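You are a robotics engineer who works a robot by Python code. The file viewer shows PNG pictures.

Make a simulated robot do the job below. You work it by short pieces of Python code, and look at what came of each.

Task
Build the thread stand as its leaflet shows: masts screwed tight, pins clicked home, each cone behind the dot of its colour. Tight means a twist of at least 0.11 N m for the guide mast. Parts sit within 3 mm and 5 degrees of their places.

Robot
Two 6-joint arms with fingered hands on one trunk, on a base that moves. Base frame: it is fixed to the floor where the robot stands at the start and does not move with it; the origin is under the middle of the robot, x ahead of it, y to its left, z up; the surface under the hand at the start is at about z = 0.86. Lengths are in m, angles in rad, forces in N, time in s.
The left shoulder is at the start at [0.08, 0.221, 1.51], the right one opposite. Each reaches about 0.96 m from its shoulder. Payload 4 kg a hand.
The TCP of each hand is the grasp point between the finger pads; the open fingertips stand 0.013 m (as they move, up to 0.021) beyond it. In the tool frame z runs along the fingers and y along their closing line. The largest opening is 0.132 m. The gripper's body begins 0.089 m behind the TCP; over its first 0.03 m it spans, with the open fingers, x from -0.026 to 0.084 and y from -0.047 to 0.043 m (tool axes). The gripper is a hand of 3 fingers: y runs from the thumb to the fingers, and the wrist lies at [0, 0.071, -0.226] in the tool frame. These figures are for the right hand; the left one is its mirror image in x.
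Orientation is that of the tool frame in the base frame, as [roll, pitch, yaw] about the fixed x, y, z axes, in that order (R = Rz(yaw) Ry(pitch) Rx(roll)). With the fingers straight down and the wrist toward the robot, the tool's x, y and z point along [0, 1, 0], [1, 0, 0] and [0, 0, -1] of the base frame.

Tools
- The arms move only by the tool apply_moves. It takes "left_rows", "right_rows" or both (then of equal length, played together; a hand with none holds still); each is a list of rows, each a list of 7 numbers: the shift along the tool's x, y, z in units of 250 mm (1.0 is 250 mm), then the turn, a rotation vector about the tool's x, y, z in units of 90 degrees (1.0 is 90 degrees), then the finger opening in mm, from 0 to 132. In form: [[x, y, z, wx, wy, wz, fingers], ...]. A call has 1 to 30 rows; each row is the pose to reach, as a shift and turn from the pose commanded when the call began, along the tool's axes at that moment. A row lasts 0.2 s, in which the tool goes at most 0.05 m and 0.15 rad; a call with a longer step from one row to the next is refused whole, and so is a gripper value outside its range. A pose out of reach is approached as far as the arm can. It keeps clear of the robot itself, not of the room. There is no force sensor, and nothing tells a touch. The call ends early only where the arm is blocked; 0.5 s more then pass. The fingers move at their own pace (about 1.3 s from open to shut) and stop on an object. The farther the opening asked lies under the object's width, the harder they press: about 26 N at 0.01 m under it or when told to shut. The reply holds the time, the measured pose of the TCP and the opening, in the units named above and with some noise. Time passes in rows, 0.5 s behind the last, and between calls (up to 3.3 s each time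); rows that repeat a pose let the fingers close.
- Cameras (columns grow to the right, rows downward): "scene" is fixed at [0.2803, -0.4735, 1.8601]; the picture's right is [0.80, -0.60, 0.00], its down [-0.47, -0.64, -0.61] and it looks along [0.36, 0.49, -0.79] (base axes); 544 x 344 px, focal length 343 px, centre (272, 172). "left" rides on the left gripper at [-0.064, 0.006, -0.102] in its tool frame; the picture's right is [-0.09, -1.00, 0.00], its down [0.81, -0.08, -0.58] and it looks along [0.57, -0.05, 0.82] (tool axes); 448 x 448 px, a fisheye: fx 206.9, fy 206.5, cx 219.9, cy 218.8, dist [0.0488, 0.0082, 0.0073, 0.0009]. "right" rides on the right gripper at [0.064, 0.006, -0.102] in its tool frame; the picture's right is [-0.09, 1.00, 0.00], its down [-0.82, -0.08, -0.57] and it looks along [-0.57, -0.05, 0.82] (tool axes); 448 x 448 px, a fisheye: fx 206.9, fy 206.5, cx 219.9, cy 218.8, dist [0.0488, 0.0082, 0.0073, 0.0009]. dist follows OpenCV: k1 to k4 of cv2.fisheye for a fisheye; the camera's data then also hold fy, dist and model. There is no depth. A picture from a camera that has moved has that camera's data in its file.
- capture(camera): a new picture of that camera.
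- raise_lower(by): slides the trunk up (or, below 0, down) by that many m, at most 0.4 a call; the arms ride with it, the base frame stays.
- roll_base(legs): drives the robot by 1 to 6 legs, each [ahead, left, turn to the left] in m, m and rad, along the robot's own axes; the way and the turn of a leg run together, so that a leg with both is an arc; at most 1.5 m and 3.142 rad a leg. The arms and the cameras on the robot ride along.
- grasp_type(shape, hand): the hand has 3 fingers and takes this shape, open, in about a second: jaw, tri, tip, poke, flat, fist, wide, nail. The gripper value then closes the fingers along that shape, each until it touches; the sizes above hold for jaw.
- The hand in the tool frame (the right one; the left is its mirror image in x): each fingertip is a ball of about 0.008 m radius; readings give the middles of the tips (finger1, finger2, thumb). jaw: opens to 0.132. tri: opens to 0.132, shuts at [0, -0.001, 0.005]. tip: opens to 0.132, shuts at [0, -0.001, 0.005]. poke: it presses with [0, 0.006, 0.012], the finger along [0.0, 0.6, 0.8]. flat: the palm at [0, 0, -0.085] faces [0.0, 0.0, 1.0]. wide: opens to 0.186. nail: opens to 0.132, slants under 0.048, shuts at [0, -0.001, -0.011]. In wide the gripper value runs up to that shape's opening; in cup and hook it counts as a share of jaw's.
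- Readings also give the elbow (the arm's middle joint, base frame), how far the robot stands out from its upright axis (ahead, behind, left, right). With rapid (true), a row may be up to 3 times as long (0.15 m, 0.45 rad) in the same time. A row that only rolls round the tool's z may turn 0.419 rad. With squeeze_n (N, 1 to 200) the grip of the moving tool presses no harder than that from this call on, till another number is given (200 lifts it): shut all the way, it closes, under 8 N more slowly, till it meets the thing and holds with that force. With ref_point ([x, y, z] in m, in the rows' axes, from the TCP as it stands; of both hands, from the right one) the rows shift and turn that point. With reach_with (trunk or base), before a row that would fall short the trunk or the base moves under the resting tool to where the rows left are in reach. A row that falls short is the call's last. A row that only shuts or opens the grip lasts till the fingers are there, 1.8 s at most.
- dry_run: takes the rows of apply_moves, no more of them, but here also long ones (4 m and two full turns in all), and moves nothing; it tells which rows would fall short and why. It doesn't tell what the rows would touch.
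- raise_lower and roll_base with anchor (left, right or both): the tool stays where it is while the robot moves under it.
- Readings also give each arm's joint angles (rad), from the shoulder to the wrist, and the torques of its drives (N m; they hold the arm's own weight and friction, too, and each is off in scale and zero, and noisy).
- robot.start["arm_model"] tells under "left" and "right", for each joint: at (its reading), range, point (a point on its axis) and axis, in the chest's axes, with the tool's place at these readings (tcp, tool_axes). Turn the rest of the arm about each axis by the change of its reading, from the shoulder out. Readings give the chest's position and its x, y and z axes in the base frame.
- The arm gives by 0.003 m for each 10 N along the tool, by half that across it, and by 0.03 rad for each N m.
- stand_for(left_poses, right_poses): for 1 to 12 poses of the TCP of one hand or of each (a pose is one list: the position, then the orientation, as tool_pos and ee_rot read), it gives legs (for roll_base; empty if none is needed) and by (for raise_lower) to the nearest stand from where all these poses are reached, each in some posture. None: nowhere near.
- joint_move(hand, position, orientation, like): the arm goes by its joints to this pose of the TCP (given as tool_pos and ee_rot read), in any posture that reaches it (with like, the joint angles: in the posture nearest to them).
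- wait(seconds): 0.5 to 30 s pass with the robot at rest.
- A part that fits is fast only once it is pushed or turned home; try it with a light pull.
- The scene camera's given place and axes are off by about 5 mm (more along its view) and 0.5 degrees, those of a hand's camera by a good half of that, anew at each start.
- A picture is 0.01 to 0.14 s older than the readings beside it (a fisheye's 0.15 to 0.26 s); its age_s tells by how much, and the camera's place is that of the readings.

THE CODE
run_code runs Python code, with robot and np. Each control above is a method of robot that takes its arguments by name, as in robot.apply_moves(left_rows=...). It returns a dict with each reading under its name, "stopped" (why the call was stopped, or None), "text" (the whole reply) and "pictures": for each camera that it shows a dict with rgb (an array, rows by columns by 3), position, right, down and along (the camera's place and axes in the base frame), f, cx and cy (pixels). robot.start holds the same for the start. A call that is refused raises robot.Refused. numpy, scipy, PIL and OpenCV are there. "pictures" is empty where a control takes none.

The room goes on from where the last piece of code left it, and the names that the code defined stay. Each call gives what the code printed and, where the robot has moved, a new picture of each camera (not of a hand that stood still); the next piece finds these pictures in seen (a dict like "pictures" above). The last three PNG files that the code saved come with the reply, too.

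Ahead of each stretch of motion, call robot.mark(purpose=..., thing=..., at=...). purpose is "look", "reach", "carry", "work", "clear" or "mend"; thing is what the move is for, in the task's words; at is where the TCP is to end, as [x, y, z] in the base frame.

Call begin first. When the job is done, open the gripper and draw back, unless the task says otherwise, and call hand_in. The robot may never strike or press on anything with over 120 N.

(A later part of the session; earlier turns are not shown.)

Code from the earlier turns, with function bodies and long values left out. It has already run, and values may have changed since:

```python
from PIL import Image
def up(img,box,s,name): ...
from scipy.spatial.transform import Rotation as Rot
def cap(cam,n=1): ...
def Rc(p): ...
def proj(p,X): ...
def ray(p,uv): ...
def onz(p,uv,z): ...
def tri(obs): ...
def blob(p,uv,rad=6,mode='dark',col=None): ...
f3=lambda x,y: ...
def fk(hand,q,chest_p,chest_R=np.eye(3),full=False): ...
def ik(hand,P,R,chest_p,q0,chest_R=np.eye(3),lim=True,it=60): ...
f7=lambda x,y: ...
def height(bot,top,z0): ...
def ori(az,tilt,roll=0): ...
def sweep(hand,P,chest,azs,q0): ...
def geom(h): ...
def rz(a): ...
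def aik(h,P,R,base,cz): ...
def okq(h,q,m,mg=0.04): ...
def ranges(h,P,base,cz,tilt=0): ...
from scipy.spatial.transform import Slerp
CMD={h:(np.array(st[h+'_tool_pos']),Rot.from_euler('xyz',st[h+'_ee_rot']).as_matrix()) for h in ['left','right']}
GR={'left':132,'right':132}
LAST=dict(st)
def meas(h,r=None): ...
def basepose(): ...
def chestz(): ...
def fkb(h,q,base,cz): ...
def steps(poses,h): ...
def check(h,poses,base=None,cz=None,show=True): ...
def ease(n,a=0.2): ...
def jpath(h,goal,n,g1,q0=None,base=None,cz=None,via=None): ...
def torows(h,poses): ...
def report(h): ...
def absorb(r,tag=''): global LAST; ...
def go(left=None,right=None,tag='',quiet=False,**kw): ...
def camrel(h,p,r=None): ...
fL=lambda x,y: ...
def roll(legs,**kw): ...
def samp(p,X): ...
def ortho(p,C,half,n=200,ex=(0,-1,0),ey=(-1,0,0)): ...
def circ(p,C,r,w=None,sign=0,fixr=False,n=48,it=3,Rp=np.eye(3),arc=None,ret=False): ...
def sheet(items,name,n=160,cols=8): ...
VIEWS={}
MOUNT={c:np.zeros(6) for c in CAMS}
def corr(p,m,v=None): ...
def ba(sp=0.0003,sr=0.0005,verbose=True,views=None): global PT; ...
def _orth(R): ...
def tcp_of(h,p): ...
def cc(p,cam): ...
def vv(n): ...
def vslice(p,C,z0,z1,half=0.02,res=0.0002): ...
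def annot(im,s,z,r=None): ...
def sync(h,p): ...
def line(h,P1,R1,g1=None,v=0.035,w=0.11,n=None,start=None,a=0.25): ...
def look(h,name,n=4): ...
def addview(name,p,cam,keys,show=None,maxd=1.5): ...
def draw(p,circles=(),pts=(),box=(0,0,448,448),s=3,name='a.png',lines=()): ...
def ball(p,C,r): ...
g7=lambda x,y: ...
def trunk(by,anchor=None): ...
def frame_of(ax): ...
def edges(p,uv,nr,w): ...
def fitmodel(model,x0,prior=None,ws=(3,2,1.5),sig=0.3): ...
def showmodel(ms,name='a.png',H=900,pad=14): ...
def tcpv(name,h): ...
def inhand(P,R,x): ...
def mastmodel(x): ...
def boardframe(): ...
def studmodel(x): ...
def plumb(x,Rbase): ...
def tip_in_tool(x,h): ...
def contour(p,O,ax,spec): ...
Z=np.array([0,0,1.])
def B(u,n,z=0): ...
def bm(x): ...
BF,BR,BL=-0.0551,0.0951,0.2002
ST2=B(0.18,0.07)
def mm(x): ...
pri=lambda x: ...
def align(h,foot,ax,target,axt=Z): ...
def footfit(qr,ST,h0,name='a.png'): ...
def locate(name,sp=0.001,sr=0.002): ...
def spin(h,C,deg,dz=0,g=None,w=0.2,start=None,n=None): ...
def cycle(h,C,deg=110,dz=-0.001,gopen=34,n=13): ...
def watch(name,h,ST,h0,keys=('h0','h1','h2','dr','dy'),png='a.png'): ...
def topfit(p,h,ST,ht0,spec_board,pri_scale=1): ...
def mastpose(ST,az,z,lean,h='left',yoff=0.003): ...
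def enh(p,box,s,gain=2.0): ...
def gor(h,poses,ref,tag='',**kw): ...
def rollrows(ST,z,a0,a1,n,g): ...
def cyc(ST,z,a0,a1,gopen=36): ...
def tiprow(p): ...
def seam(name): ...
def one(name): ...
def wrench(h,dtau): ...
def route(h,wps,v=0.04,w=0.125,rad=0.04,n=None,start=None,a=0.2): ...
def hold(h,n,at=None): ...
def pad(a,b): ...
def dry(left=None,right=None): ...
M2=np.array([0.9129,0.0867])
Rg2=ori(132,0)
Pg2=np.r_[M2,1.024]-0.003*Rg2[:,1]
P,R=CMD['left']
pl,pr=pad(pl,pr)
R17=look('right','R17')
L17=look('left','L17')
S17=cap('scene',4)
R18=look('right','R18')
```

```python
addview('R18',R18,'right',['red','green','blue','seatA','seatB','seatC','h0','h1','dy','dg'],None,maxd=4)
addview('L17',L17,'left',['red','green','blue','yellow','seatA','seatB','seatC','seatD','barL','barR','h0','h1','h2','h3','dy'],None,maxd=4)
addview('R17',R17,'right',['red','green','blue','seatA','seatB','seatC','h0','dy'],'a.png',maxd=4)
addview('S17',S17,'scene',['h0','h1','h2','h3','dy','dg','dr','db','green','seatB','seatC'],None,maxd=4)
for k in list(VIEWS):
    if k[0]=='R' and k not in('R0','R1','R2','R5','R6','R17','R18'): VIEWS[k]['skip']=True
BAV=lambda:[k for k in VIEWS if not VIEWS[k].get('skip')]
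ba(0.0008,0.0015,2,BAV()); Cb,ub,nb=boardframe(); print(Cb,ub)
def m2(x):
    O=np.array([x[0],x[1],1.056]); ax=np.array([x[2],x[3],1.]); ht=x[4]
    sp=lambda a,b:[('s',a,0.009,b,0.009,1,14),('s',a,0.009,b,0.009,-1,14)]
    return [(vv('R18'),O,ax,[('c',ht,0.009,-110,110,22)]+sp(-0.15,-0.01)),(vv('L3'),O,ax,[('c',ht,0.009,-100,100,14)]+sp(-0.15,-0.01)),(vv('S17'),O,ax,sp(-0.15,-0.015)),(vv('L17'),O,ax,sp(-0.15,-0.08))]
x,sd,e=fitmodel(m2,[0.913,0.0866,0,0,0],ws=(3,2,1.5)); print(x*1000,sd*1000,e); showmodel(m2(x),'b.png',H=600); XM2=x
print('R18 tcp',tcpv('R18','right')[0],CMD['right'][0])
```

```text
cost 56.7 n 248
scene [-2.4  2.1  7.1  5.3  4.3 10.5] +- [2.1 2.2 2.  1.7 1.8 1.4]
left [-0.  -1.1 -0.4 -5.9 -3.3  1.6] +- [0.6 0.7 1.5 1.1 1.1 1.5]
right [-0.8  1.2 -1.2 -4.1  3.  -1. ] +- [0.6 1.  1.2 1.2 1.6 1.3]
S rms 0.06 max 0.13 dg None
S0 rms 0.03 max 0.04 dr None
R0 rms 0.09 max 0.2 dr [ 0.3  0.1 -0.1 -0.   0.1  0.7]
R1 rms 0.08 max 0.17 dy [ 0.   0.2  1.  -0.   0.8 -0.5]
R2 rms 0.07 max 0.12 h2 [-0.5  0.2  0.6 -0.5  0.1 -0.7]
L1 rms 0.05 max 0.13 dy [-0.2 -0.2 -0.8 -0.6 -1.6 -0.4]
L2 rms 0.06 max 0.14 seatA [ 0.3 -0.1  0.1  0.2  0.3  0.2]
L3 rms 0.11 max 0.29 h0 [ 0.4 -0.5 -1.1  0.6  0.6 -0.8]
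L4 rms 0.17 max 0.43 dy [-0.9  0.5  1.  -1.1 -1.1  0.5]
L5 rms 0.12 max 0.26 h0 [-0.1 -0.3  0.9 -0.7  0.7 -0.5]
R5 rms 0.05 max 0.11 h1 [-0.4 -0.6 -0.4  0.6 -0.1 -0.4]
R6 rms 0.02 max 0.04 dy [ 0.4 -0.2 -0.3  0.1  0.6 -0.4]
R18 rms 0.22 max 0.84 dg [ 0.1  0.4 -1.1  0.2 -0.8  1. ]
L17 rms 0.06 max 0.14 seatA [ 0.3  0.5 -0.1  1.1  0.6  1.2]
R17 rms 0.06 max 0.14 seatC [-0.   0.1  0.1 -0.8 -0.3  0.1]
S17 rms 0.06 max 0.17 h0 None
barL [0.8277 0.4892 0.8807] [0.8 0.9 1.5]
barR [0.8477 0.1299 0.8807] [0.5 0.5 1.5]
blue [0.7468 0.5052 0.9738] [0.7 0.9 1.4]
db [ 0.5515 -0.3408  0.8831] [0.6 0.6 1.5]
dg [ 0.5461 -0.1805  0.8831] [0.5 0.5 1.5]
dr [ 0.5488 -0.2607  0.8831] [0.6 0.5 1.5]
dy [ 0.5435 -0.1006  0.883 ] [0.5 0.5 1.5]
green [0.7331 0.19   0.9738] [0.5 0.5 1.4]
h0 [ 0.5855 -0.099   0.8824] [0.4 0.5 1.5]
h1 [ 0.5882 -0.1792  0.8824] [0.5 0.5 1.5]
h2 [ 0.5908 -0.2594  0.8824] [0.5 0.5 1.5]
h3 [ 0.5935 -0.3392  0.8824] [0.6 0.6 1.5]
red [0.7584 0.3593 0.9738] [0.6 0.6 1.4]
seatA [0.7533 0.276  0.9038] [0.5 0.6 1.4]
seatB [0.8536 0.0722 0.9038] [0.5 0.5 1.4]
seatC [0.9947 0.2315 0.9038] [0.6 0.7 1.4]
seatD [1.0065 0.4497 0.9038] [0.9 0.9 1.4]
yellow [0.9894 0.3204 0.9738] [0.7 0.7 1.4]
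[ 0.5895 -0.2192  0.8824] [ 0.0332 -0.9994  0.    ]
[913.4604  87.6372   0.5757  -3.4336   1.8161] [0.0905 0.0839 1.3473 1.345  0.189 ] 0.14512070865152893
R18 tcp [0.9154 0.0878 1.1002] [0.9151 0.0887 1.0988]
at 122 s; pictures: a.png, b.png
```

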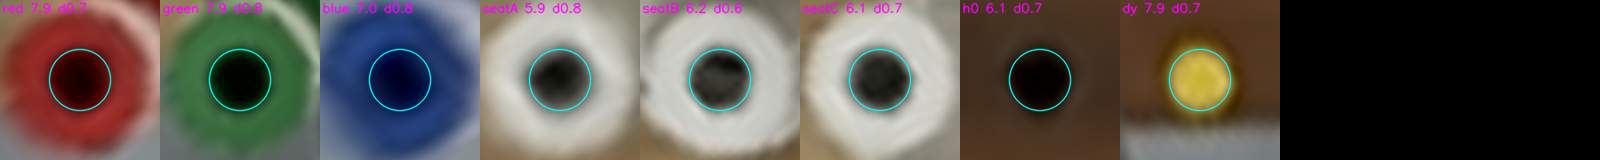

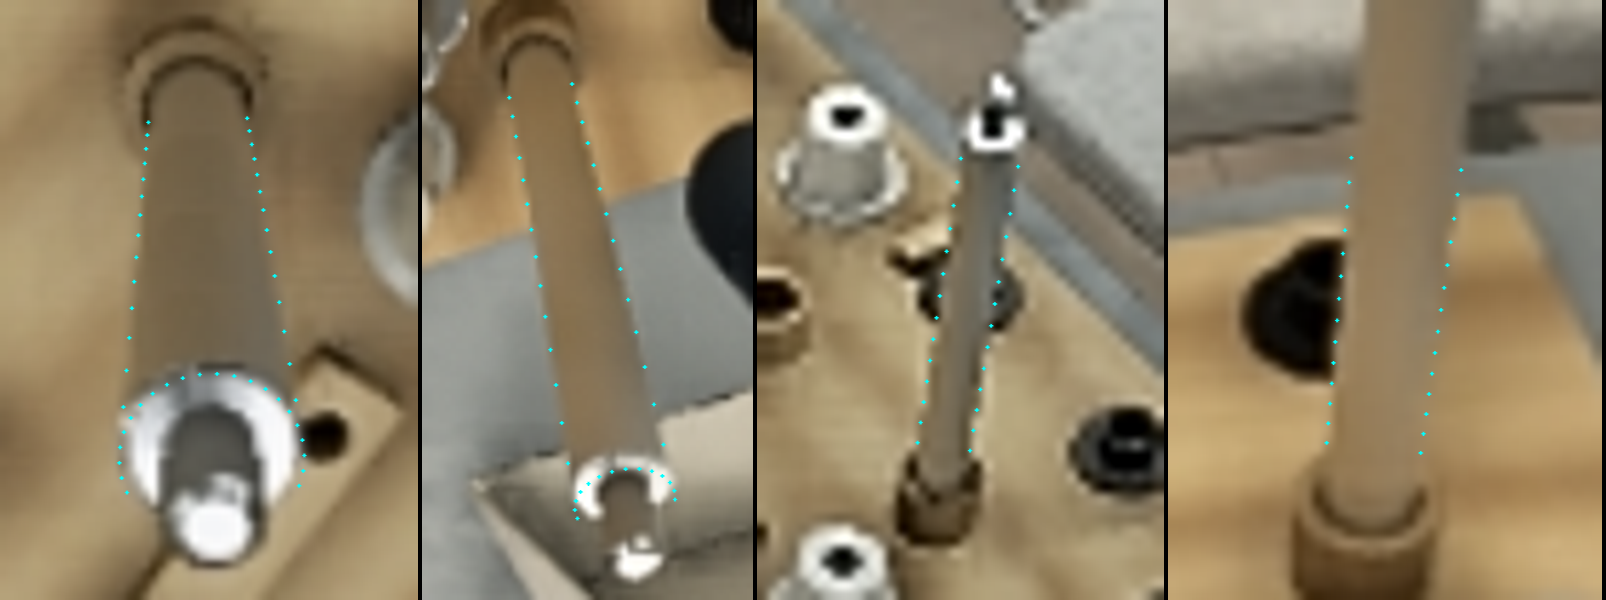

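```python
ST1=B(-0.18,0.07); ST2=B(0.18,0.07)
M2=np.array([0.9135,0.0879]); Pg2=np.r_[M2,1.021]-0.003*Rg2[:,1]+[-0.0006,0.0005,-0.0003]
path=line('right',Pg2,Rg2,40,v=0.02)+[(Pg2,Rg2,0)]
if dry(None,path):
    go(None,path,tag='grip mast2',squeeze_n=24); print(LAST['right_fingertips'])
    R19=look('right','R19')
    robot.mark(purpose='carry',thing='second mast',at=[0.666,-0.397,1.055])
    trunk(0.10,'left'); R20=look('right','R20'); S20=cap('scene',4); print(LAST['right_fingertips'])
    Image.fromarray(np.hstack([enh(p,(160,110,280,320),5,1.3) for p in (R19,R20)])).save('a.png')
```

```text
right rows 6 bad 0 max step [0.0191 0.    ]
['every row is in reach']
right meas [0.9156 0.0885 1.0211] err mm [ 0.5 -1.9  0.4] rot err mrad [-5.3  1.4  2.8] grip 0.0088 q [-0.25  0.99  0.    0.53  0.39 -0.92  2.51] tq [-1.07, 35.86, 2.2, 5.36, 0.04, 0.31, -0.23]
t 125.5 chest [0.1337, 0.101, 1.4803]
[[0.0114, 0.0143, 0.0055], [-0.0124, 0.0121, 0.0045], [0.0009, -0.0099, 0.0022]]
R19 tcp [0.9145 0.0903 1.0201] off cmd mm [-0.6 -0.1 -0.6] mrad [-2.1  1.   2.1] | reading-cam [ 1.1 -1.8  1. ]
stopped None chest [0.1332, 0.1011, 1.5793] t 127.6
left meas [0.6226 0.222  1.1186] err mm [ 2.6  2.  -1.4] rot err mrad [1.2 1.5 0.1] grip 0.0546 q [ 0.06 -0.12  0.    2.1   0.91 -1.75  1.13] tq [-0.77, 8.5, -1.06, 6.34, 0.37, 0.31, -0.35]
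right meas [0.917  0.0902 1.121 ] err mm [ 1.9 -0.2  1.3] rot err mrad [-4.  -0.1  2.8] grip 0.0094 q [-0.25  0.98  0.    0.54  0.39 -0.92  2.51] tq [-0.49, 34.07, 1.75, 5.84, 0.07, 0.13, -0.16]
R20 tcp [0.9151 0.0915 1.1213] off cmd mm [-0.1  1.1  1.6] mrad [-4.1  1.4  2.6] | reading-cam [ 1.9 -1.3 -0.3]
[[0.0114, 0.0143, 0.0055], [-0.0124, 0.0121, 0.0045], [0.0009, -0.0099, 0.0022]]
at 128 s; pictures: scene, right, a.png
```

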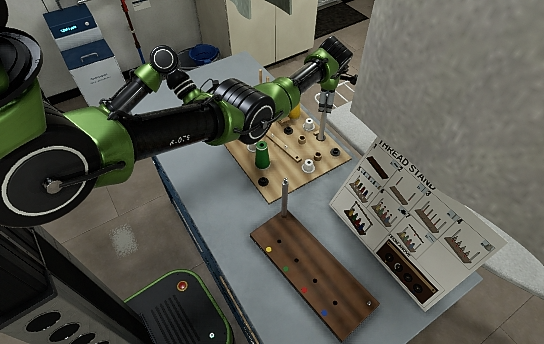

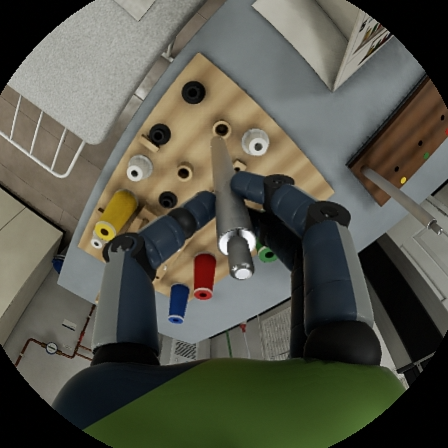

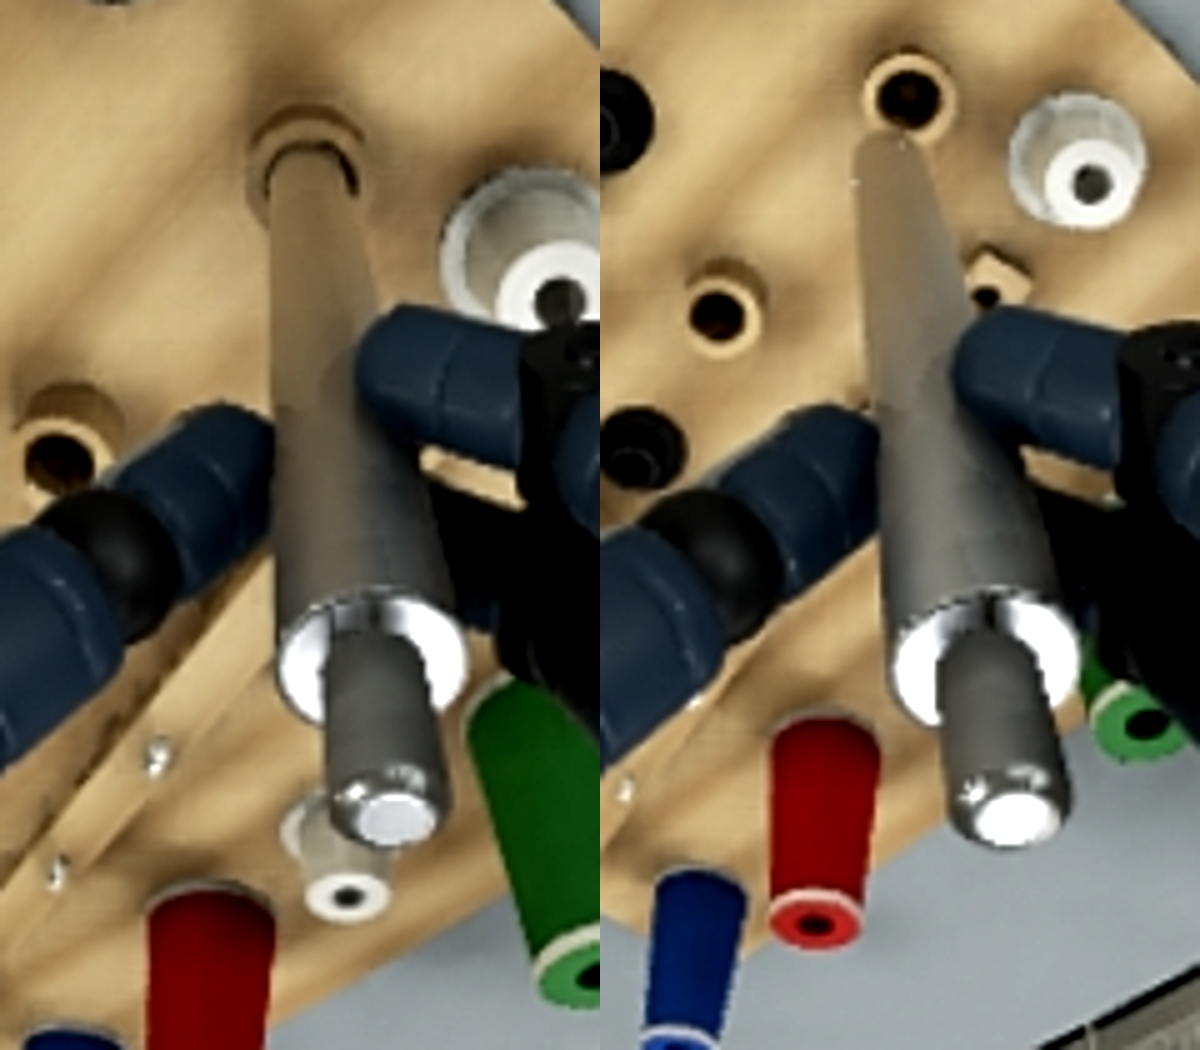

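```python
addview('R20',R20,'right',['red','blue','seatB','seatC','h0','h1','dy'],None,maxd=4); q20=locate('R20'); P20,R20_=tcpv('R20','right'); qs=cc(S20,'scene')
def mspec(hs,hb,r=0.009): return [('c',hs,r,-110,110,22),('s',hs-0.003,r,0.012,r,1,10),('s',hs-0.003,r,0.012,r,-1,10),('s',hb+0.004,r,-0.055,r,1,14),('s',hb+0.004,r,-0.055,r,-1,14),('c',hb,r,-70,70,10),('s',hs+0.006,0.005,hs+0.014,0.005,1,8),('s',hs+0.006,0.005,hs+0.014,0.005,-1,8)]
def mastmodel(x):
    O,ax=inhand(P20,R20_,x); hs,hb=x[4],x[5]
    return [(q20,O,ax,mspec(hs,hb)),(qs,O,ax,[('s',hb+0.005,0.009,-0.03,0.009,1,16),('s',hb+0.005,0.009,-0.03,0.009,-1,16)])]
x,sd,e=fitmodel(mastmodel,[0,0.0055,0,-0.06,0.036,-0.149],prior=lambda x:[x[0]/0.001,(x[4]-x[5]-0.185)/0.0005],ws=(4,3,2,1.5)); print(x*1000,sd*1000,e); XM2=x
showmodel(mastmodel(x),'a.png',H=700)
Rm=plumb(XM2,ori(172,0)); Pm=ST2+[0,0,0.026]-Rm@tip_in_tool(XM2,XM2[5]); print(Pm)
pr=route('right',[((0.755,-0.02,1.085),plumb(XM2,ori(135,0)),0),((0.715,-0.16,1.066),plumb(XM2,ori(148,0)),0),(Pm,Rm,0)],v=0.036)
Rl=ori(-50,60); Pl=np.array([0.574,-0.14,Cb[2]+0.0104+0.0025+0.008-0.004])
pl=route('left',[((0.55,0.03,1.02),ori(-42,52),40),((0.555,-0.12,0.94),Rl,30),(Pl+[0,0,0.015],Rl,30),(Pl,Rl,30)],rad=0.02,n=len(pr)-2)
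pl=hold('left',6)+pl; pl,pr=pad(pl,pr); print(len(pl)); ok=dry(pl,pr)
def armpts(h,P,R,cz=None):
    q,m,e=aik(h,P,R,basepose(),cz or chestz()); W=P+R@np.array([0,0.071,-0.226]); sx=-1 if h=='left' else 1
    pts=[(e+(W-e)*t,r) for t,r in zip(np.linspace(0,1,7),[0.08,0.06,0.05,0.04,0.04,0.055,0.07])]
    pts+=[(P+R@np.array(v),r) for v,r in [((0,0.035,-0.17),0.05),((0,0,-0.115),0.045),((sx*0.066,0.006,-0.107),0.022),((0,0.058,-0.045),0.024),((0,-0.058,-0.045),0.014),((0,0.04,-0.07),0.024),((0,-0.04,-0.07),0.014),((0,0,0),0.03)]]
    return np.array([p for p,r in pts]),np.array([r for p,r in pts])
def armgap(a,b):
    A,ra=armpts('left',a[0],a[1]); Bq,rb=armpts('right',b[0],b[1]); return (np.linalg.norm(A[:,None]-Bq[None],axis=2)-ra[:,None]-rb[None]).min()
def postgap(h,pose,C,r,ztop,skip=0,cz=None):
    A,ra=armpts(h,pose[0],pose[1],cz); A=A[:len(A)-skip]; ra=ra[:len(ra)-skip]
    d=np.clip(np.linalg.norm(A[:,:2]-np.array(C[:2]),axis=1)-r,0,None); return (np.hypot(d,np.clip(A[:,2]-ztop,0,None))-ra).min()
print('arm gap',min(armgap(a,b) for a,b in zip(pl,pr)),'mast1 gap',min(postgap('left',a,ST1,0.009,1.088) for a in pl),min(postgap('right',a,ST1,0.009,1.088) for a in pr))
print('turn gap',[round(armgap(pl[-1],mastpose(ST2,a,1.024,0)),3) for a in (170,120,70)])
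```

```text
R20 d [ 0.4 -1.7  0.2 -1.  -0.9 -0.5] rms 0.101 7
[  -0.4263    5.306     1.9849  -57.8461   34.1984 -150.7319] [0.1731 0.0307 1.563  0.55   0.2848 0.5349] 0.23058141937902704
[ 0.6666 -0.3916  1.0588]
23
left rows 23 bad 0 max step [0.031  0.0574]
18 [ 0.667 -0.392  1.059] [ 0.63  0.51  0.    1.23  0.61 -2.    1.26] 0.091 elb [ 0.38 -0.25  1.27] BAD
19 [ 0.667 -0.392  1.059] [ 0.63  0.51  0.    1.23  0.61 -2.    1.26] 0.091 elb [ 0.38 -0.25  1.27] BAD
20 [ 0.667 -0.392  1.059] [ 0.63  0.51  0.    1.23  0.61 -2.    1.26] 0.091 elb [ 0.38 -0.25  1.27] BAD
21 [ 0.667 -0.392  1.059] [ 0.63  0.51  0.    1.23  0.61 -2.    1.26] 0.091 elb [ 0.38 -0.25  1.27] BAD
22 [ 0.667 -0.392  1.059] [ 0.63  0.51  0.    1.23  0.61 -2.    1.26] 0.091 elb [ 0.38 -0.25  1.27] BAD
right rows 23 bad 5 max step [0.036  0.0636]
['every row is in reach']
arm gap 0.2023177494809703 mast1 gap 0.03702334867573917 0.05409186215796484
turn gap [np.float64(0.235), np.float64(0.23), np.float64(0.223)]
at 128 s; pictures: scene, a.png
```

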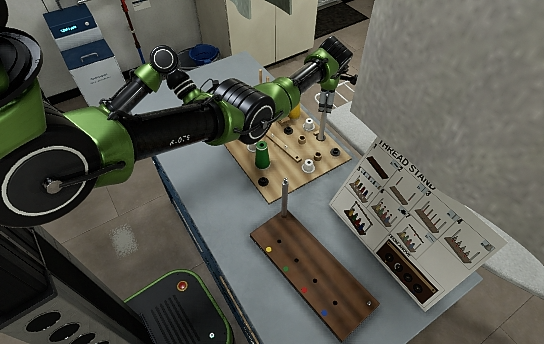

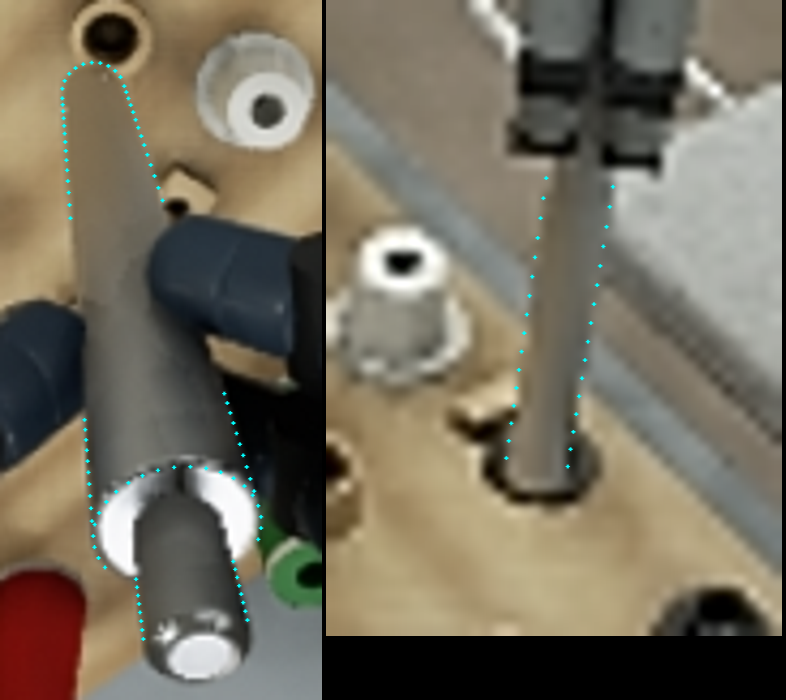

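```python
Rm=plumb(XM2,ori(162,0)); Pm=ST2+[0,0,0.026]-Rm@tip_in_tool(XM2,XM2[5])
pr=route('right',[((0.755,-0.02,1.085),plumb(XM2,ori(135,0)),0),((0.715,-0.16,1.066),plumb(XM2,ori(146,0)),0),(Pm,Rm,0)],v=0.034)
pl=hold('left',2)+route('left',[((0.55,0.03,1.02),ori(-42,52),40),((0.555,-0.12,0.94),Rl,30),(Pl+[0,0,0.015],Rl,30),(Pl,Rl,30)],rad=0.02,n=19)
pl,pr=pad(pl,pr); print(len(pl),'arm gap',min(armgap(a,b) for a,b in zip(pl,pr)))
if dry(pl,pr):
    robot.mark(purpose='carry',thing='second mast, to the right stud (left hand steadies the base board)',at=Pm.tolist())
    go(pl,pr,tag='carry mast2')
    R21=look('right','R21'); L21=look('left','L21'); S21=cap('scene',4)
    up(L21['rgb'],(0,0,448,448),3,'a.png'); up(R21['rgb'],(0,0,448,448),3,'b.png')
```

```text
21 arm gap 0.16798974040035644
left rows 21 bad 0 max step [0.0278 0.0515]
right rows 21 bad 0 max step [0.0325 0.0426]
['every row is in reach']
left meas [ 0.5757 -0.1394  0.9025] err mm [1.7 0.6 3.2] rot err mrad [ 2.6 -2.8  5.6] grip 0.0306 q [-0.73  0.22  0.    0.82  1.51 -0.81 -0.02] tq [-1.55, 10.82, -0.68, 2.21, -0.37, 0.14, 0.26]
right meas [ 0.6676 -0.3921  1.063 ] err mm [ 0.1 -0.2  4.2] rot err mrad [-2.4  5.  -1.8] grip 0.0094 q [ 0.63  0.48  0.    1.29  0.64 -1.92  1.43] tq [-1.26, 23.82, 2.18, 5.25, 0.3, -0.24, -0.06]
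t 133.2 chest [0.1301, 0.0992, 1.5785]
R21 tcp [ 0.6663 -0.3917  1.0622] off cmd mm [-1.2  0.2  3.4] mrad [-4.6  6.1 -3.8] | reading-cam [ 1.3 -0.4  0.8]
L21 tcp [ 0.5769 -0.1412  0.9017] off cmd mm [ 2.9 -1.2  2.5] mrad [ 2.8 -3.   6. ] | reading-cam [-1.2  1.8  0.8]
at 133 s; pictures: scene, right, left, a.png, b.png
```

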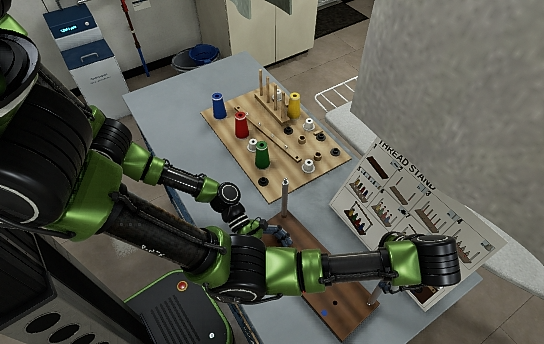

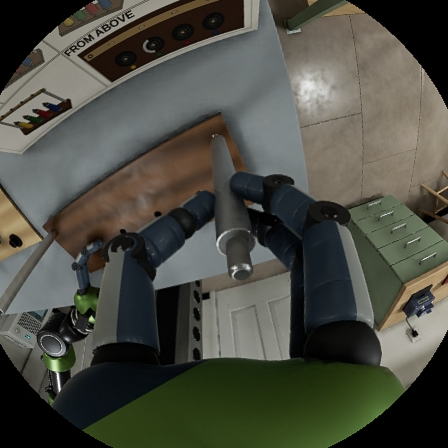

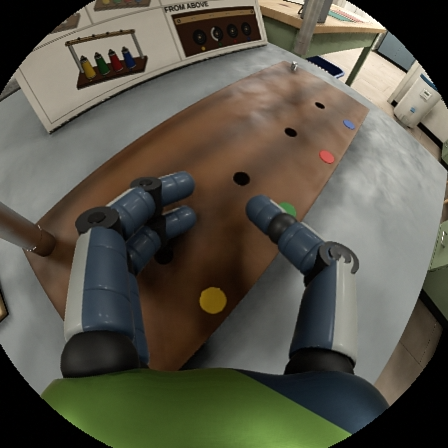

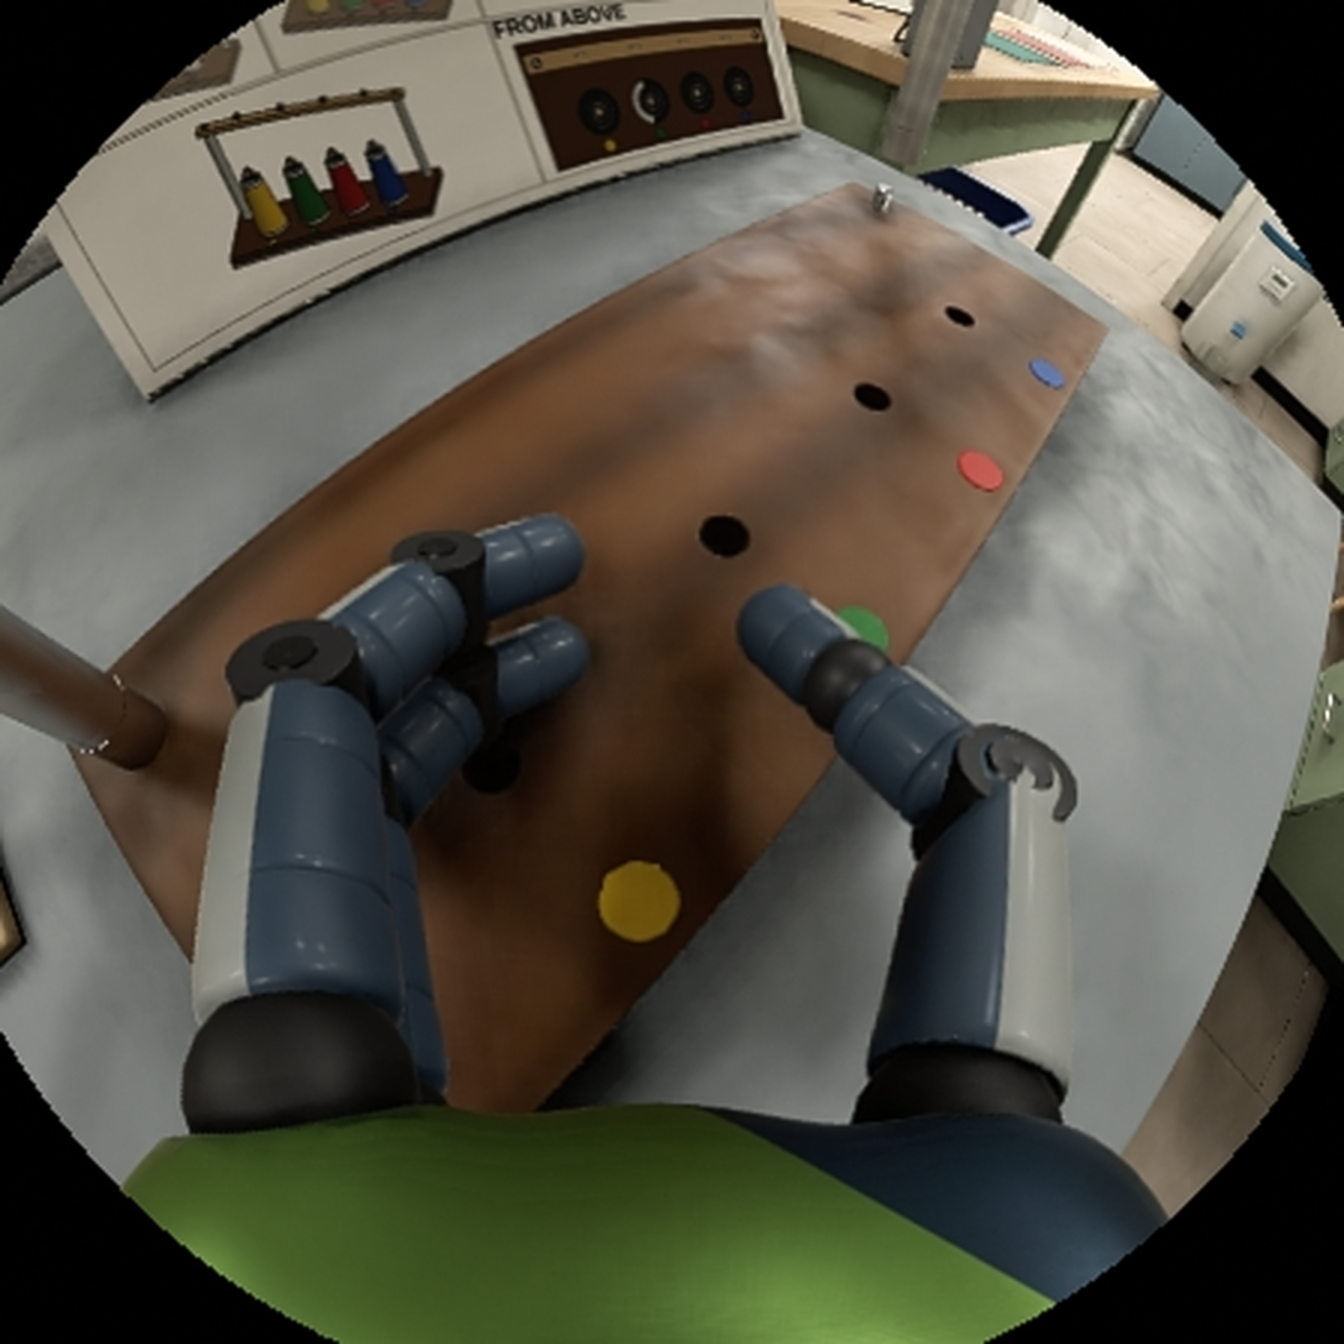

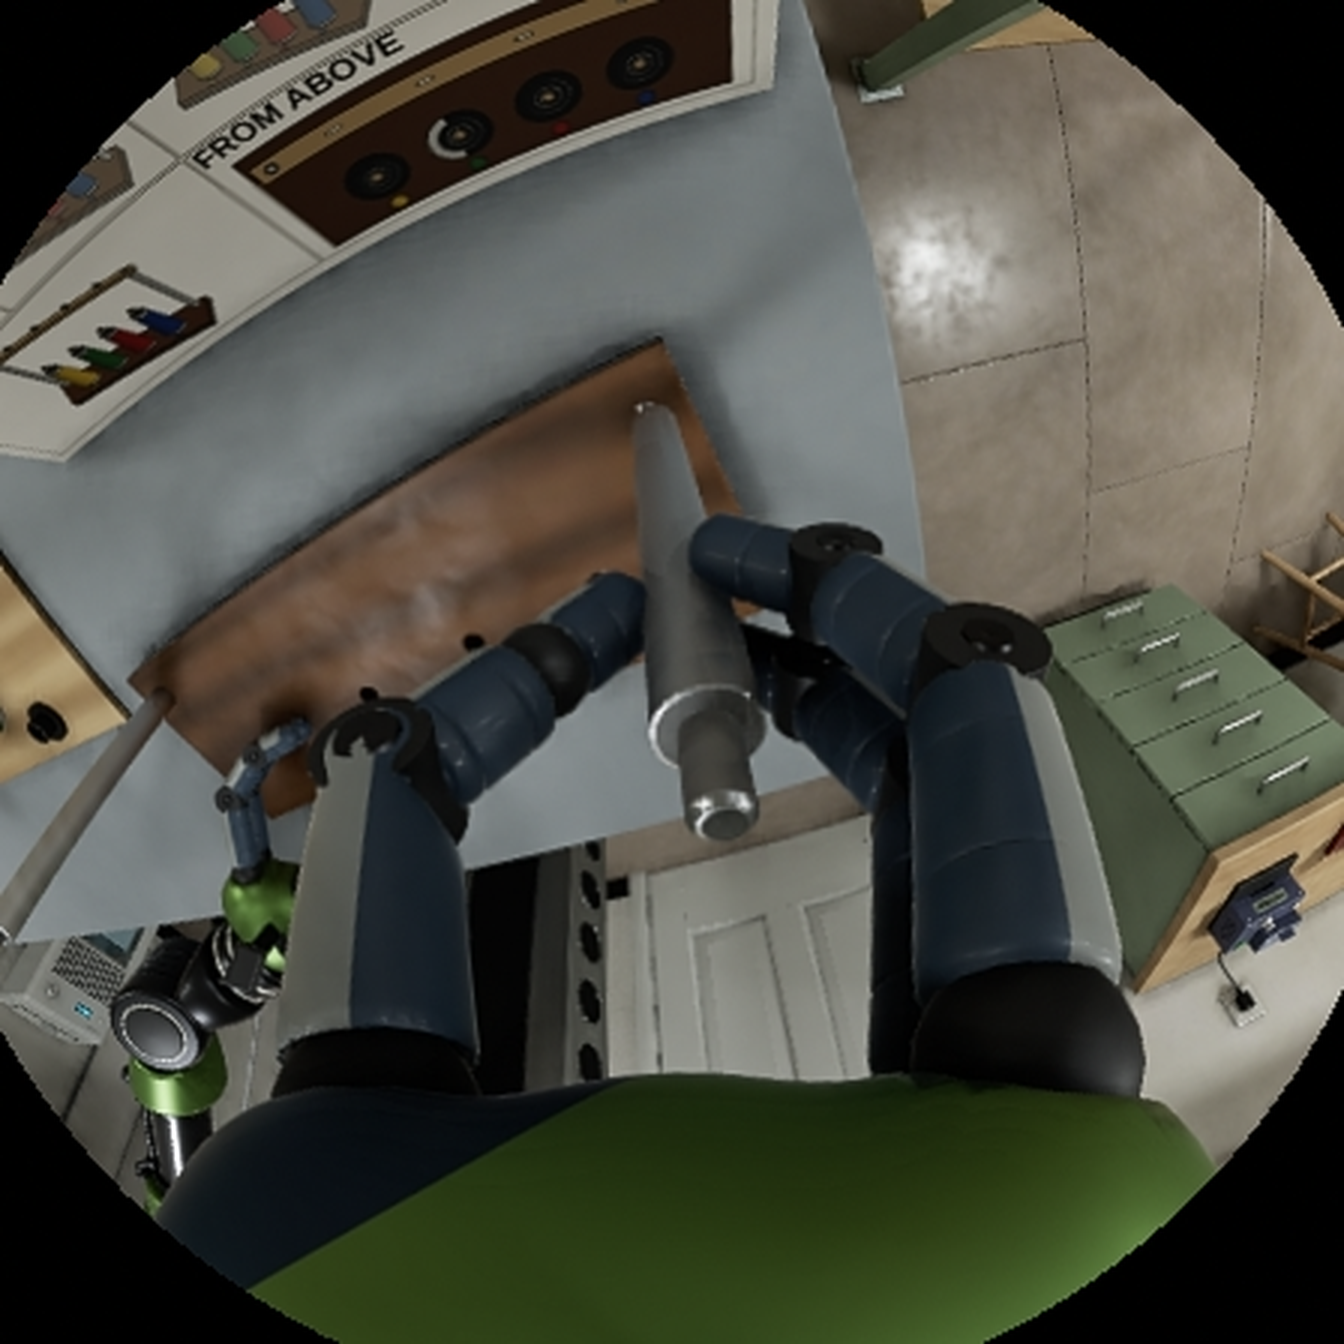

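```python
addview('L21',L21,'left',['h1','h2','h3','dr','db','dy'],None,maxd=6); ql=locate('L21'); qs=cc(S21,'scene')
def mm2(x):
    d=x[6:12]; q=corr(R21,MOUNT['right'],d); P,R=tcp_of('right',corr(R21,np.zeros(6),d)); O,ax=inhand(P,R,x); hs,hb,r=x[4],x[5],0.009
    return [(q,O,ax,mspec(hs,hb)+[('l',B(0.195,BR),B(-0.17,BR),30),('l',B(BL,BR-0.004),B(BL,0.0),16),('l',B(-BL,0.04),B(-BL,-0.02),6)]),
            (ql,O,ax,[('s',hb+0.003,r,hb+0.04,r,1,12),('s',hb+0.003,r,hb+0.04,r,-1,12),('c',hb,r,-50,50,8)]),
            (qs,O,ax,[('s',hb+0.005,r,hb+0.04,r,1,8),('s',hb+0.005,r,hb+0.04,r,-1,8),('c',hb,r,-50,50,5)]),
            (ql,ST2,Z,[('s',0.002,0.004,0.01,0.004,1,5),('s',0.002,0.004,0.01,0.004,-1,5)])]
x,sd,e=fitmodel(mm2,np.r_[XM2,np.zeros(6)],prior=lambda x:np.r_[x[0]/0.001,(x[4]-x[5]-0.185)/0.0007,x[6:9]/0.001,x[9:12]/0.002],ws=(3,2,1.5)); print(x*1000,sd*1000,e)
showmodel(mm2(x),'a.png',H=600)
_,O,ax,_=mm2(x)[0]; foot=O+ax*x[5]; print('foot-stud mm',(foot-ST2)*1000,'axis',ax); XM2=x
print('tcp est',tcp_of('right',corr(R21,np.zeros(6),x[6:12]))[0],CMD['right'][0])
up(L21['rgb'],(50,0,270,100),7,'b.png')
```

```text
L21 d [ 0.2  1.5 -1.4 -0.2  2.4  2.7] rms 0.07800000000000001 6
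[  -0.2632    5.0765    3.7761  -50.6219   33.0703 -153.607     0.496    -1.7687    0.6817    0.3623   -1.4917   -0.5199] [0.1662 0.0291 1.4504 0.5513 0.2712 0.4932 0.4075 0.5207 0.4413 1.5657 1.2676 1.0293] 0.12572850387638612
foot-stud mm [-1.0202 -2.1387 25.0119] axis [0.0057 0.0108 0.9999]
tcp est [ 0.6672 -0.3925  1.0607] [ 0.6675 -0.3919  1.0588]
at 133 s; pictures: a.png, b.png
```

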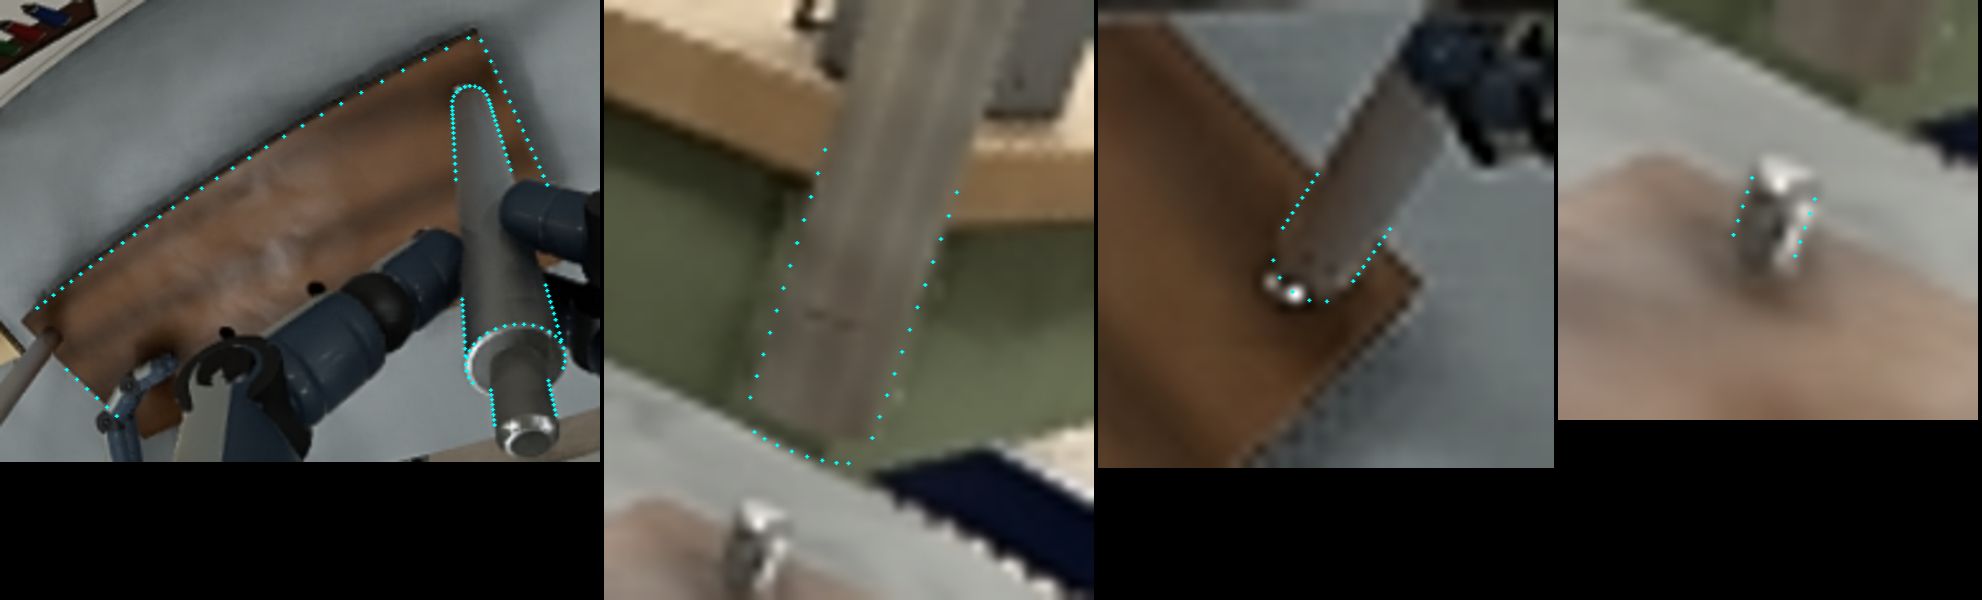

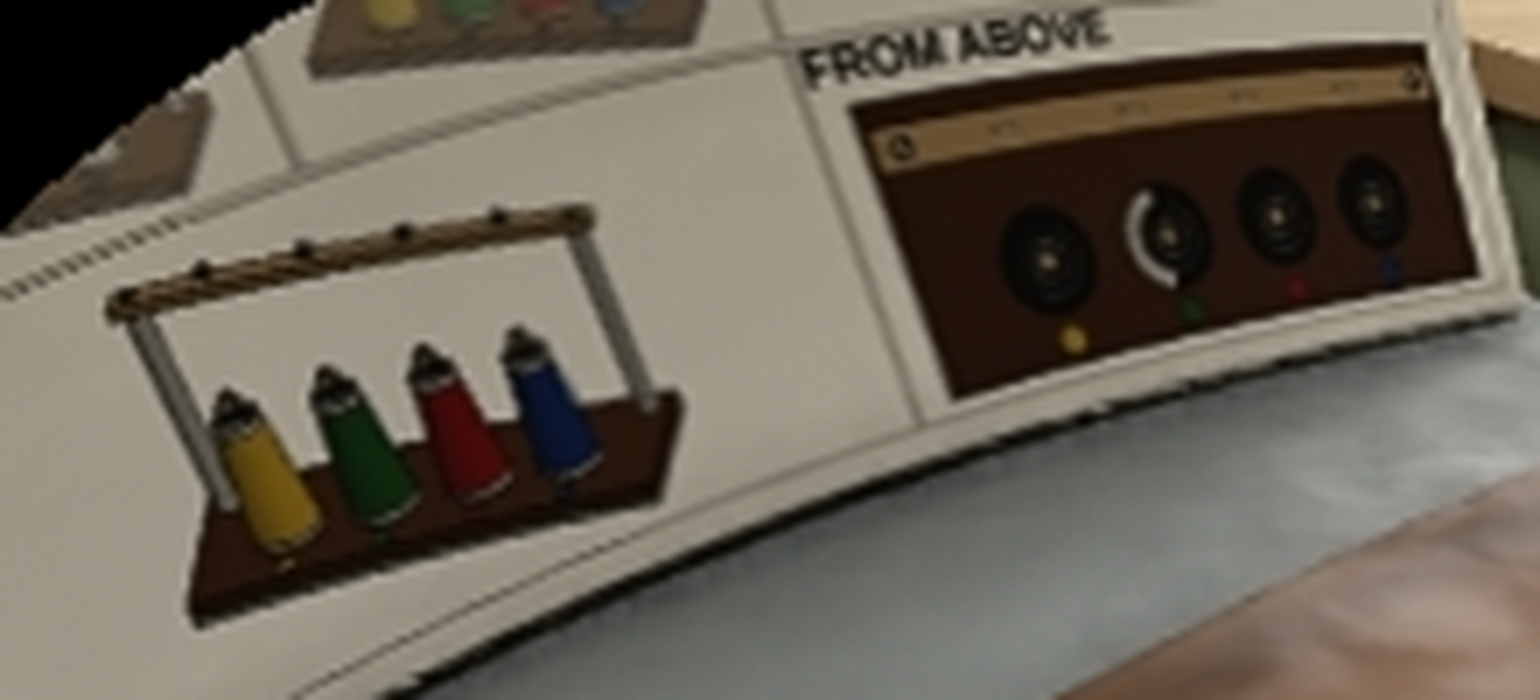

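```python
x0=x.copy(); x0[5]+=0.0032; x0[4]+=0.0015
x,sd,e=fitmodel(mm2,x0,prior=lambda x:np.r_[x[0]/0.001,(x[4]-x[5]-0.185)/0.0007,x[6:9]/0.001,x[9:12]/0.002],ws=(1.2,1.2,1.0)); print(x*1000,sd*1000,e)
showmodel(mm2(x),'a.png',H=600)
_,O,ax,_=mm2(x)[0]; foot=O+ax*x[5]; print('foot-stud mm',(foot-ST2)*1000,'axis',ax); XM2=x
print('tcp est',tcp_of('right',corr(R21,np.zeros(6),x[6:12]))[0],CMD['right'][0])
```

```text
[  -0.3896    5.0973    4.9819  -50.4176   34.1073 -151.3783    0.3388   -0.9612   -0.3402    1.1043   -0.701     0.1667] [0.1587 0.0286 1.3712 0.5366 0.2507 0.4715 0.3946 0.5149 0.4174 1.541  1.2194 0.9986] 0.08513820969421697
foot-stud mm [-0.8719 -2.2449 28.4963] axis [0.0043 0.0126 0.9999]
tcp est [ 0.6672 -0.3924  1.0619] [ 0.6675 -0.3919  1.0588]
at 133 s; pictures: a.png
```

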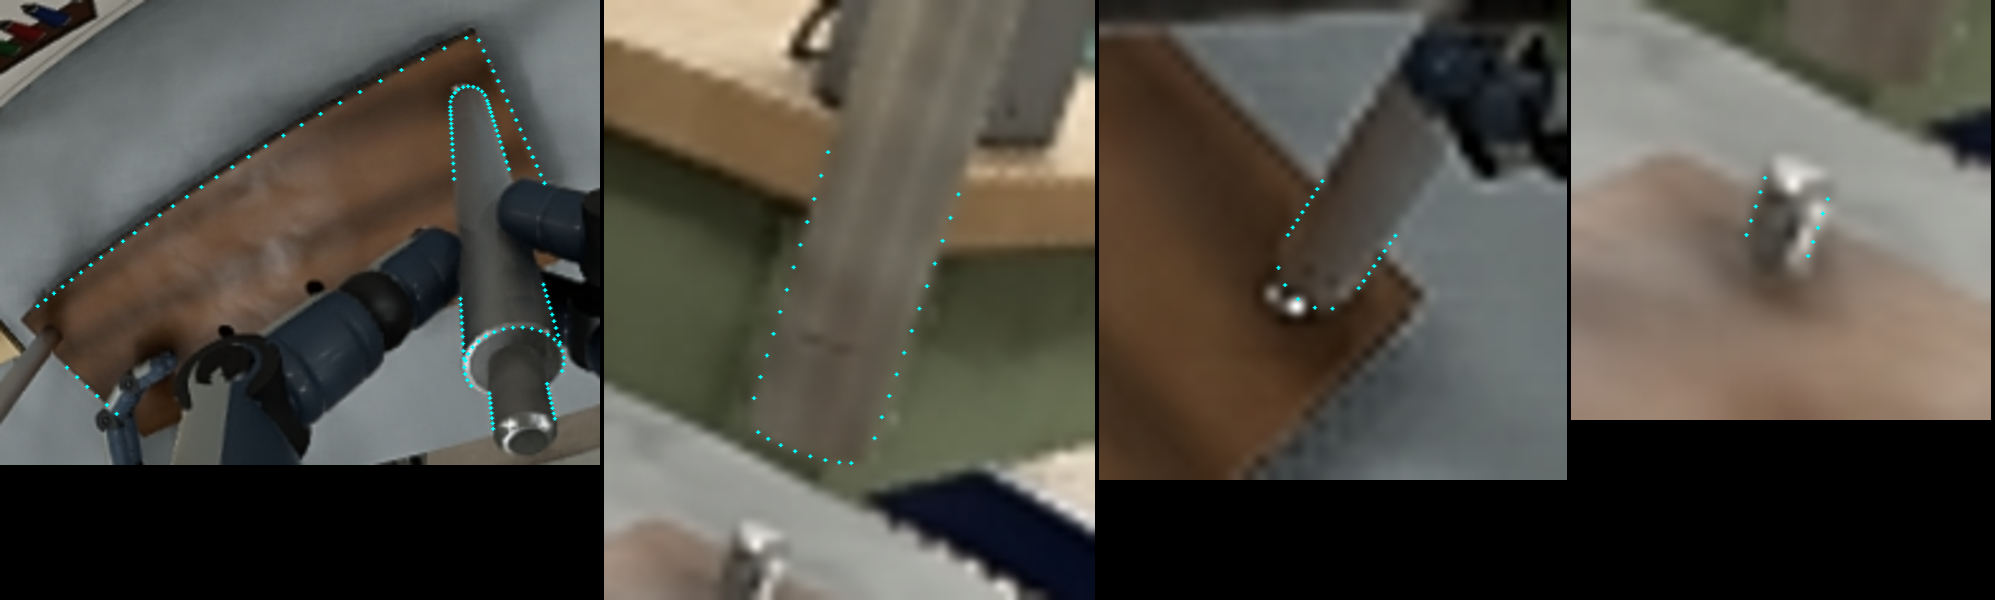

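```python
Pa,Ra=align('right',foot,ax,ST2+[0,0,0.019])
p1=line('right',Pa,Ra,0,n=3); p2=line('right',Pa-[0,0,0.014],Ra,0,n=4,start=p1[-1])
robot.mark(purpose='carry',thing='second mast, onto the right stud',at=p2[-1][0].tolist())
go(None,p1+p2,tag='mast2 down')
R22=look('right','R22'); LK=('h1','h2','h3','dr','db','dy')
hh=watch('L22','left',ST2,0.006,LK)[1]
Image.fromarray(np.hstack([enh(p,(190,120,270,300),5,1.8) for p in (R21,R22)])).save('b.png')
```

```text
right meas [ 0.6697 -0.3929  1.0439] err mm [ 2.  -1.4  8.5] rot err mrad [-4.5 -3.5  2.2] grip 0.0096 q [ 0.63  0.48  0.    1.22  0.65 -1.87  1.39] tq [-1.24, 15.69, 2.8, 2.41, -0.67, 0.05, -0.25]
t 134.9 chest [0.1288, 0.1002, 1.5804]
R22 tcp [ 0.6677 -0.3912  1.0435] off cmd mm [-0.   0.3  8.2] mrad [-5.9 -4.5  2. ] | reading-cam [ 2.  -1.7  0.4]
L22 d [ 0.5  0.8  0.3 -1.4 -0.1  2.5] rms 0.05500000000000001 6
foot: side mm 2.55 height mm 8.49 lean mrad -33.4 err 0.18
at 135 s; pictures: scene, right, a.png, b.png
```

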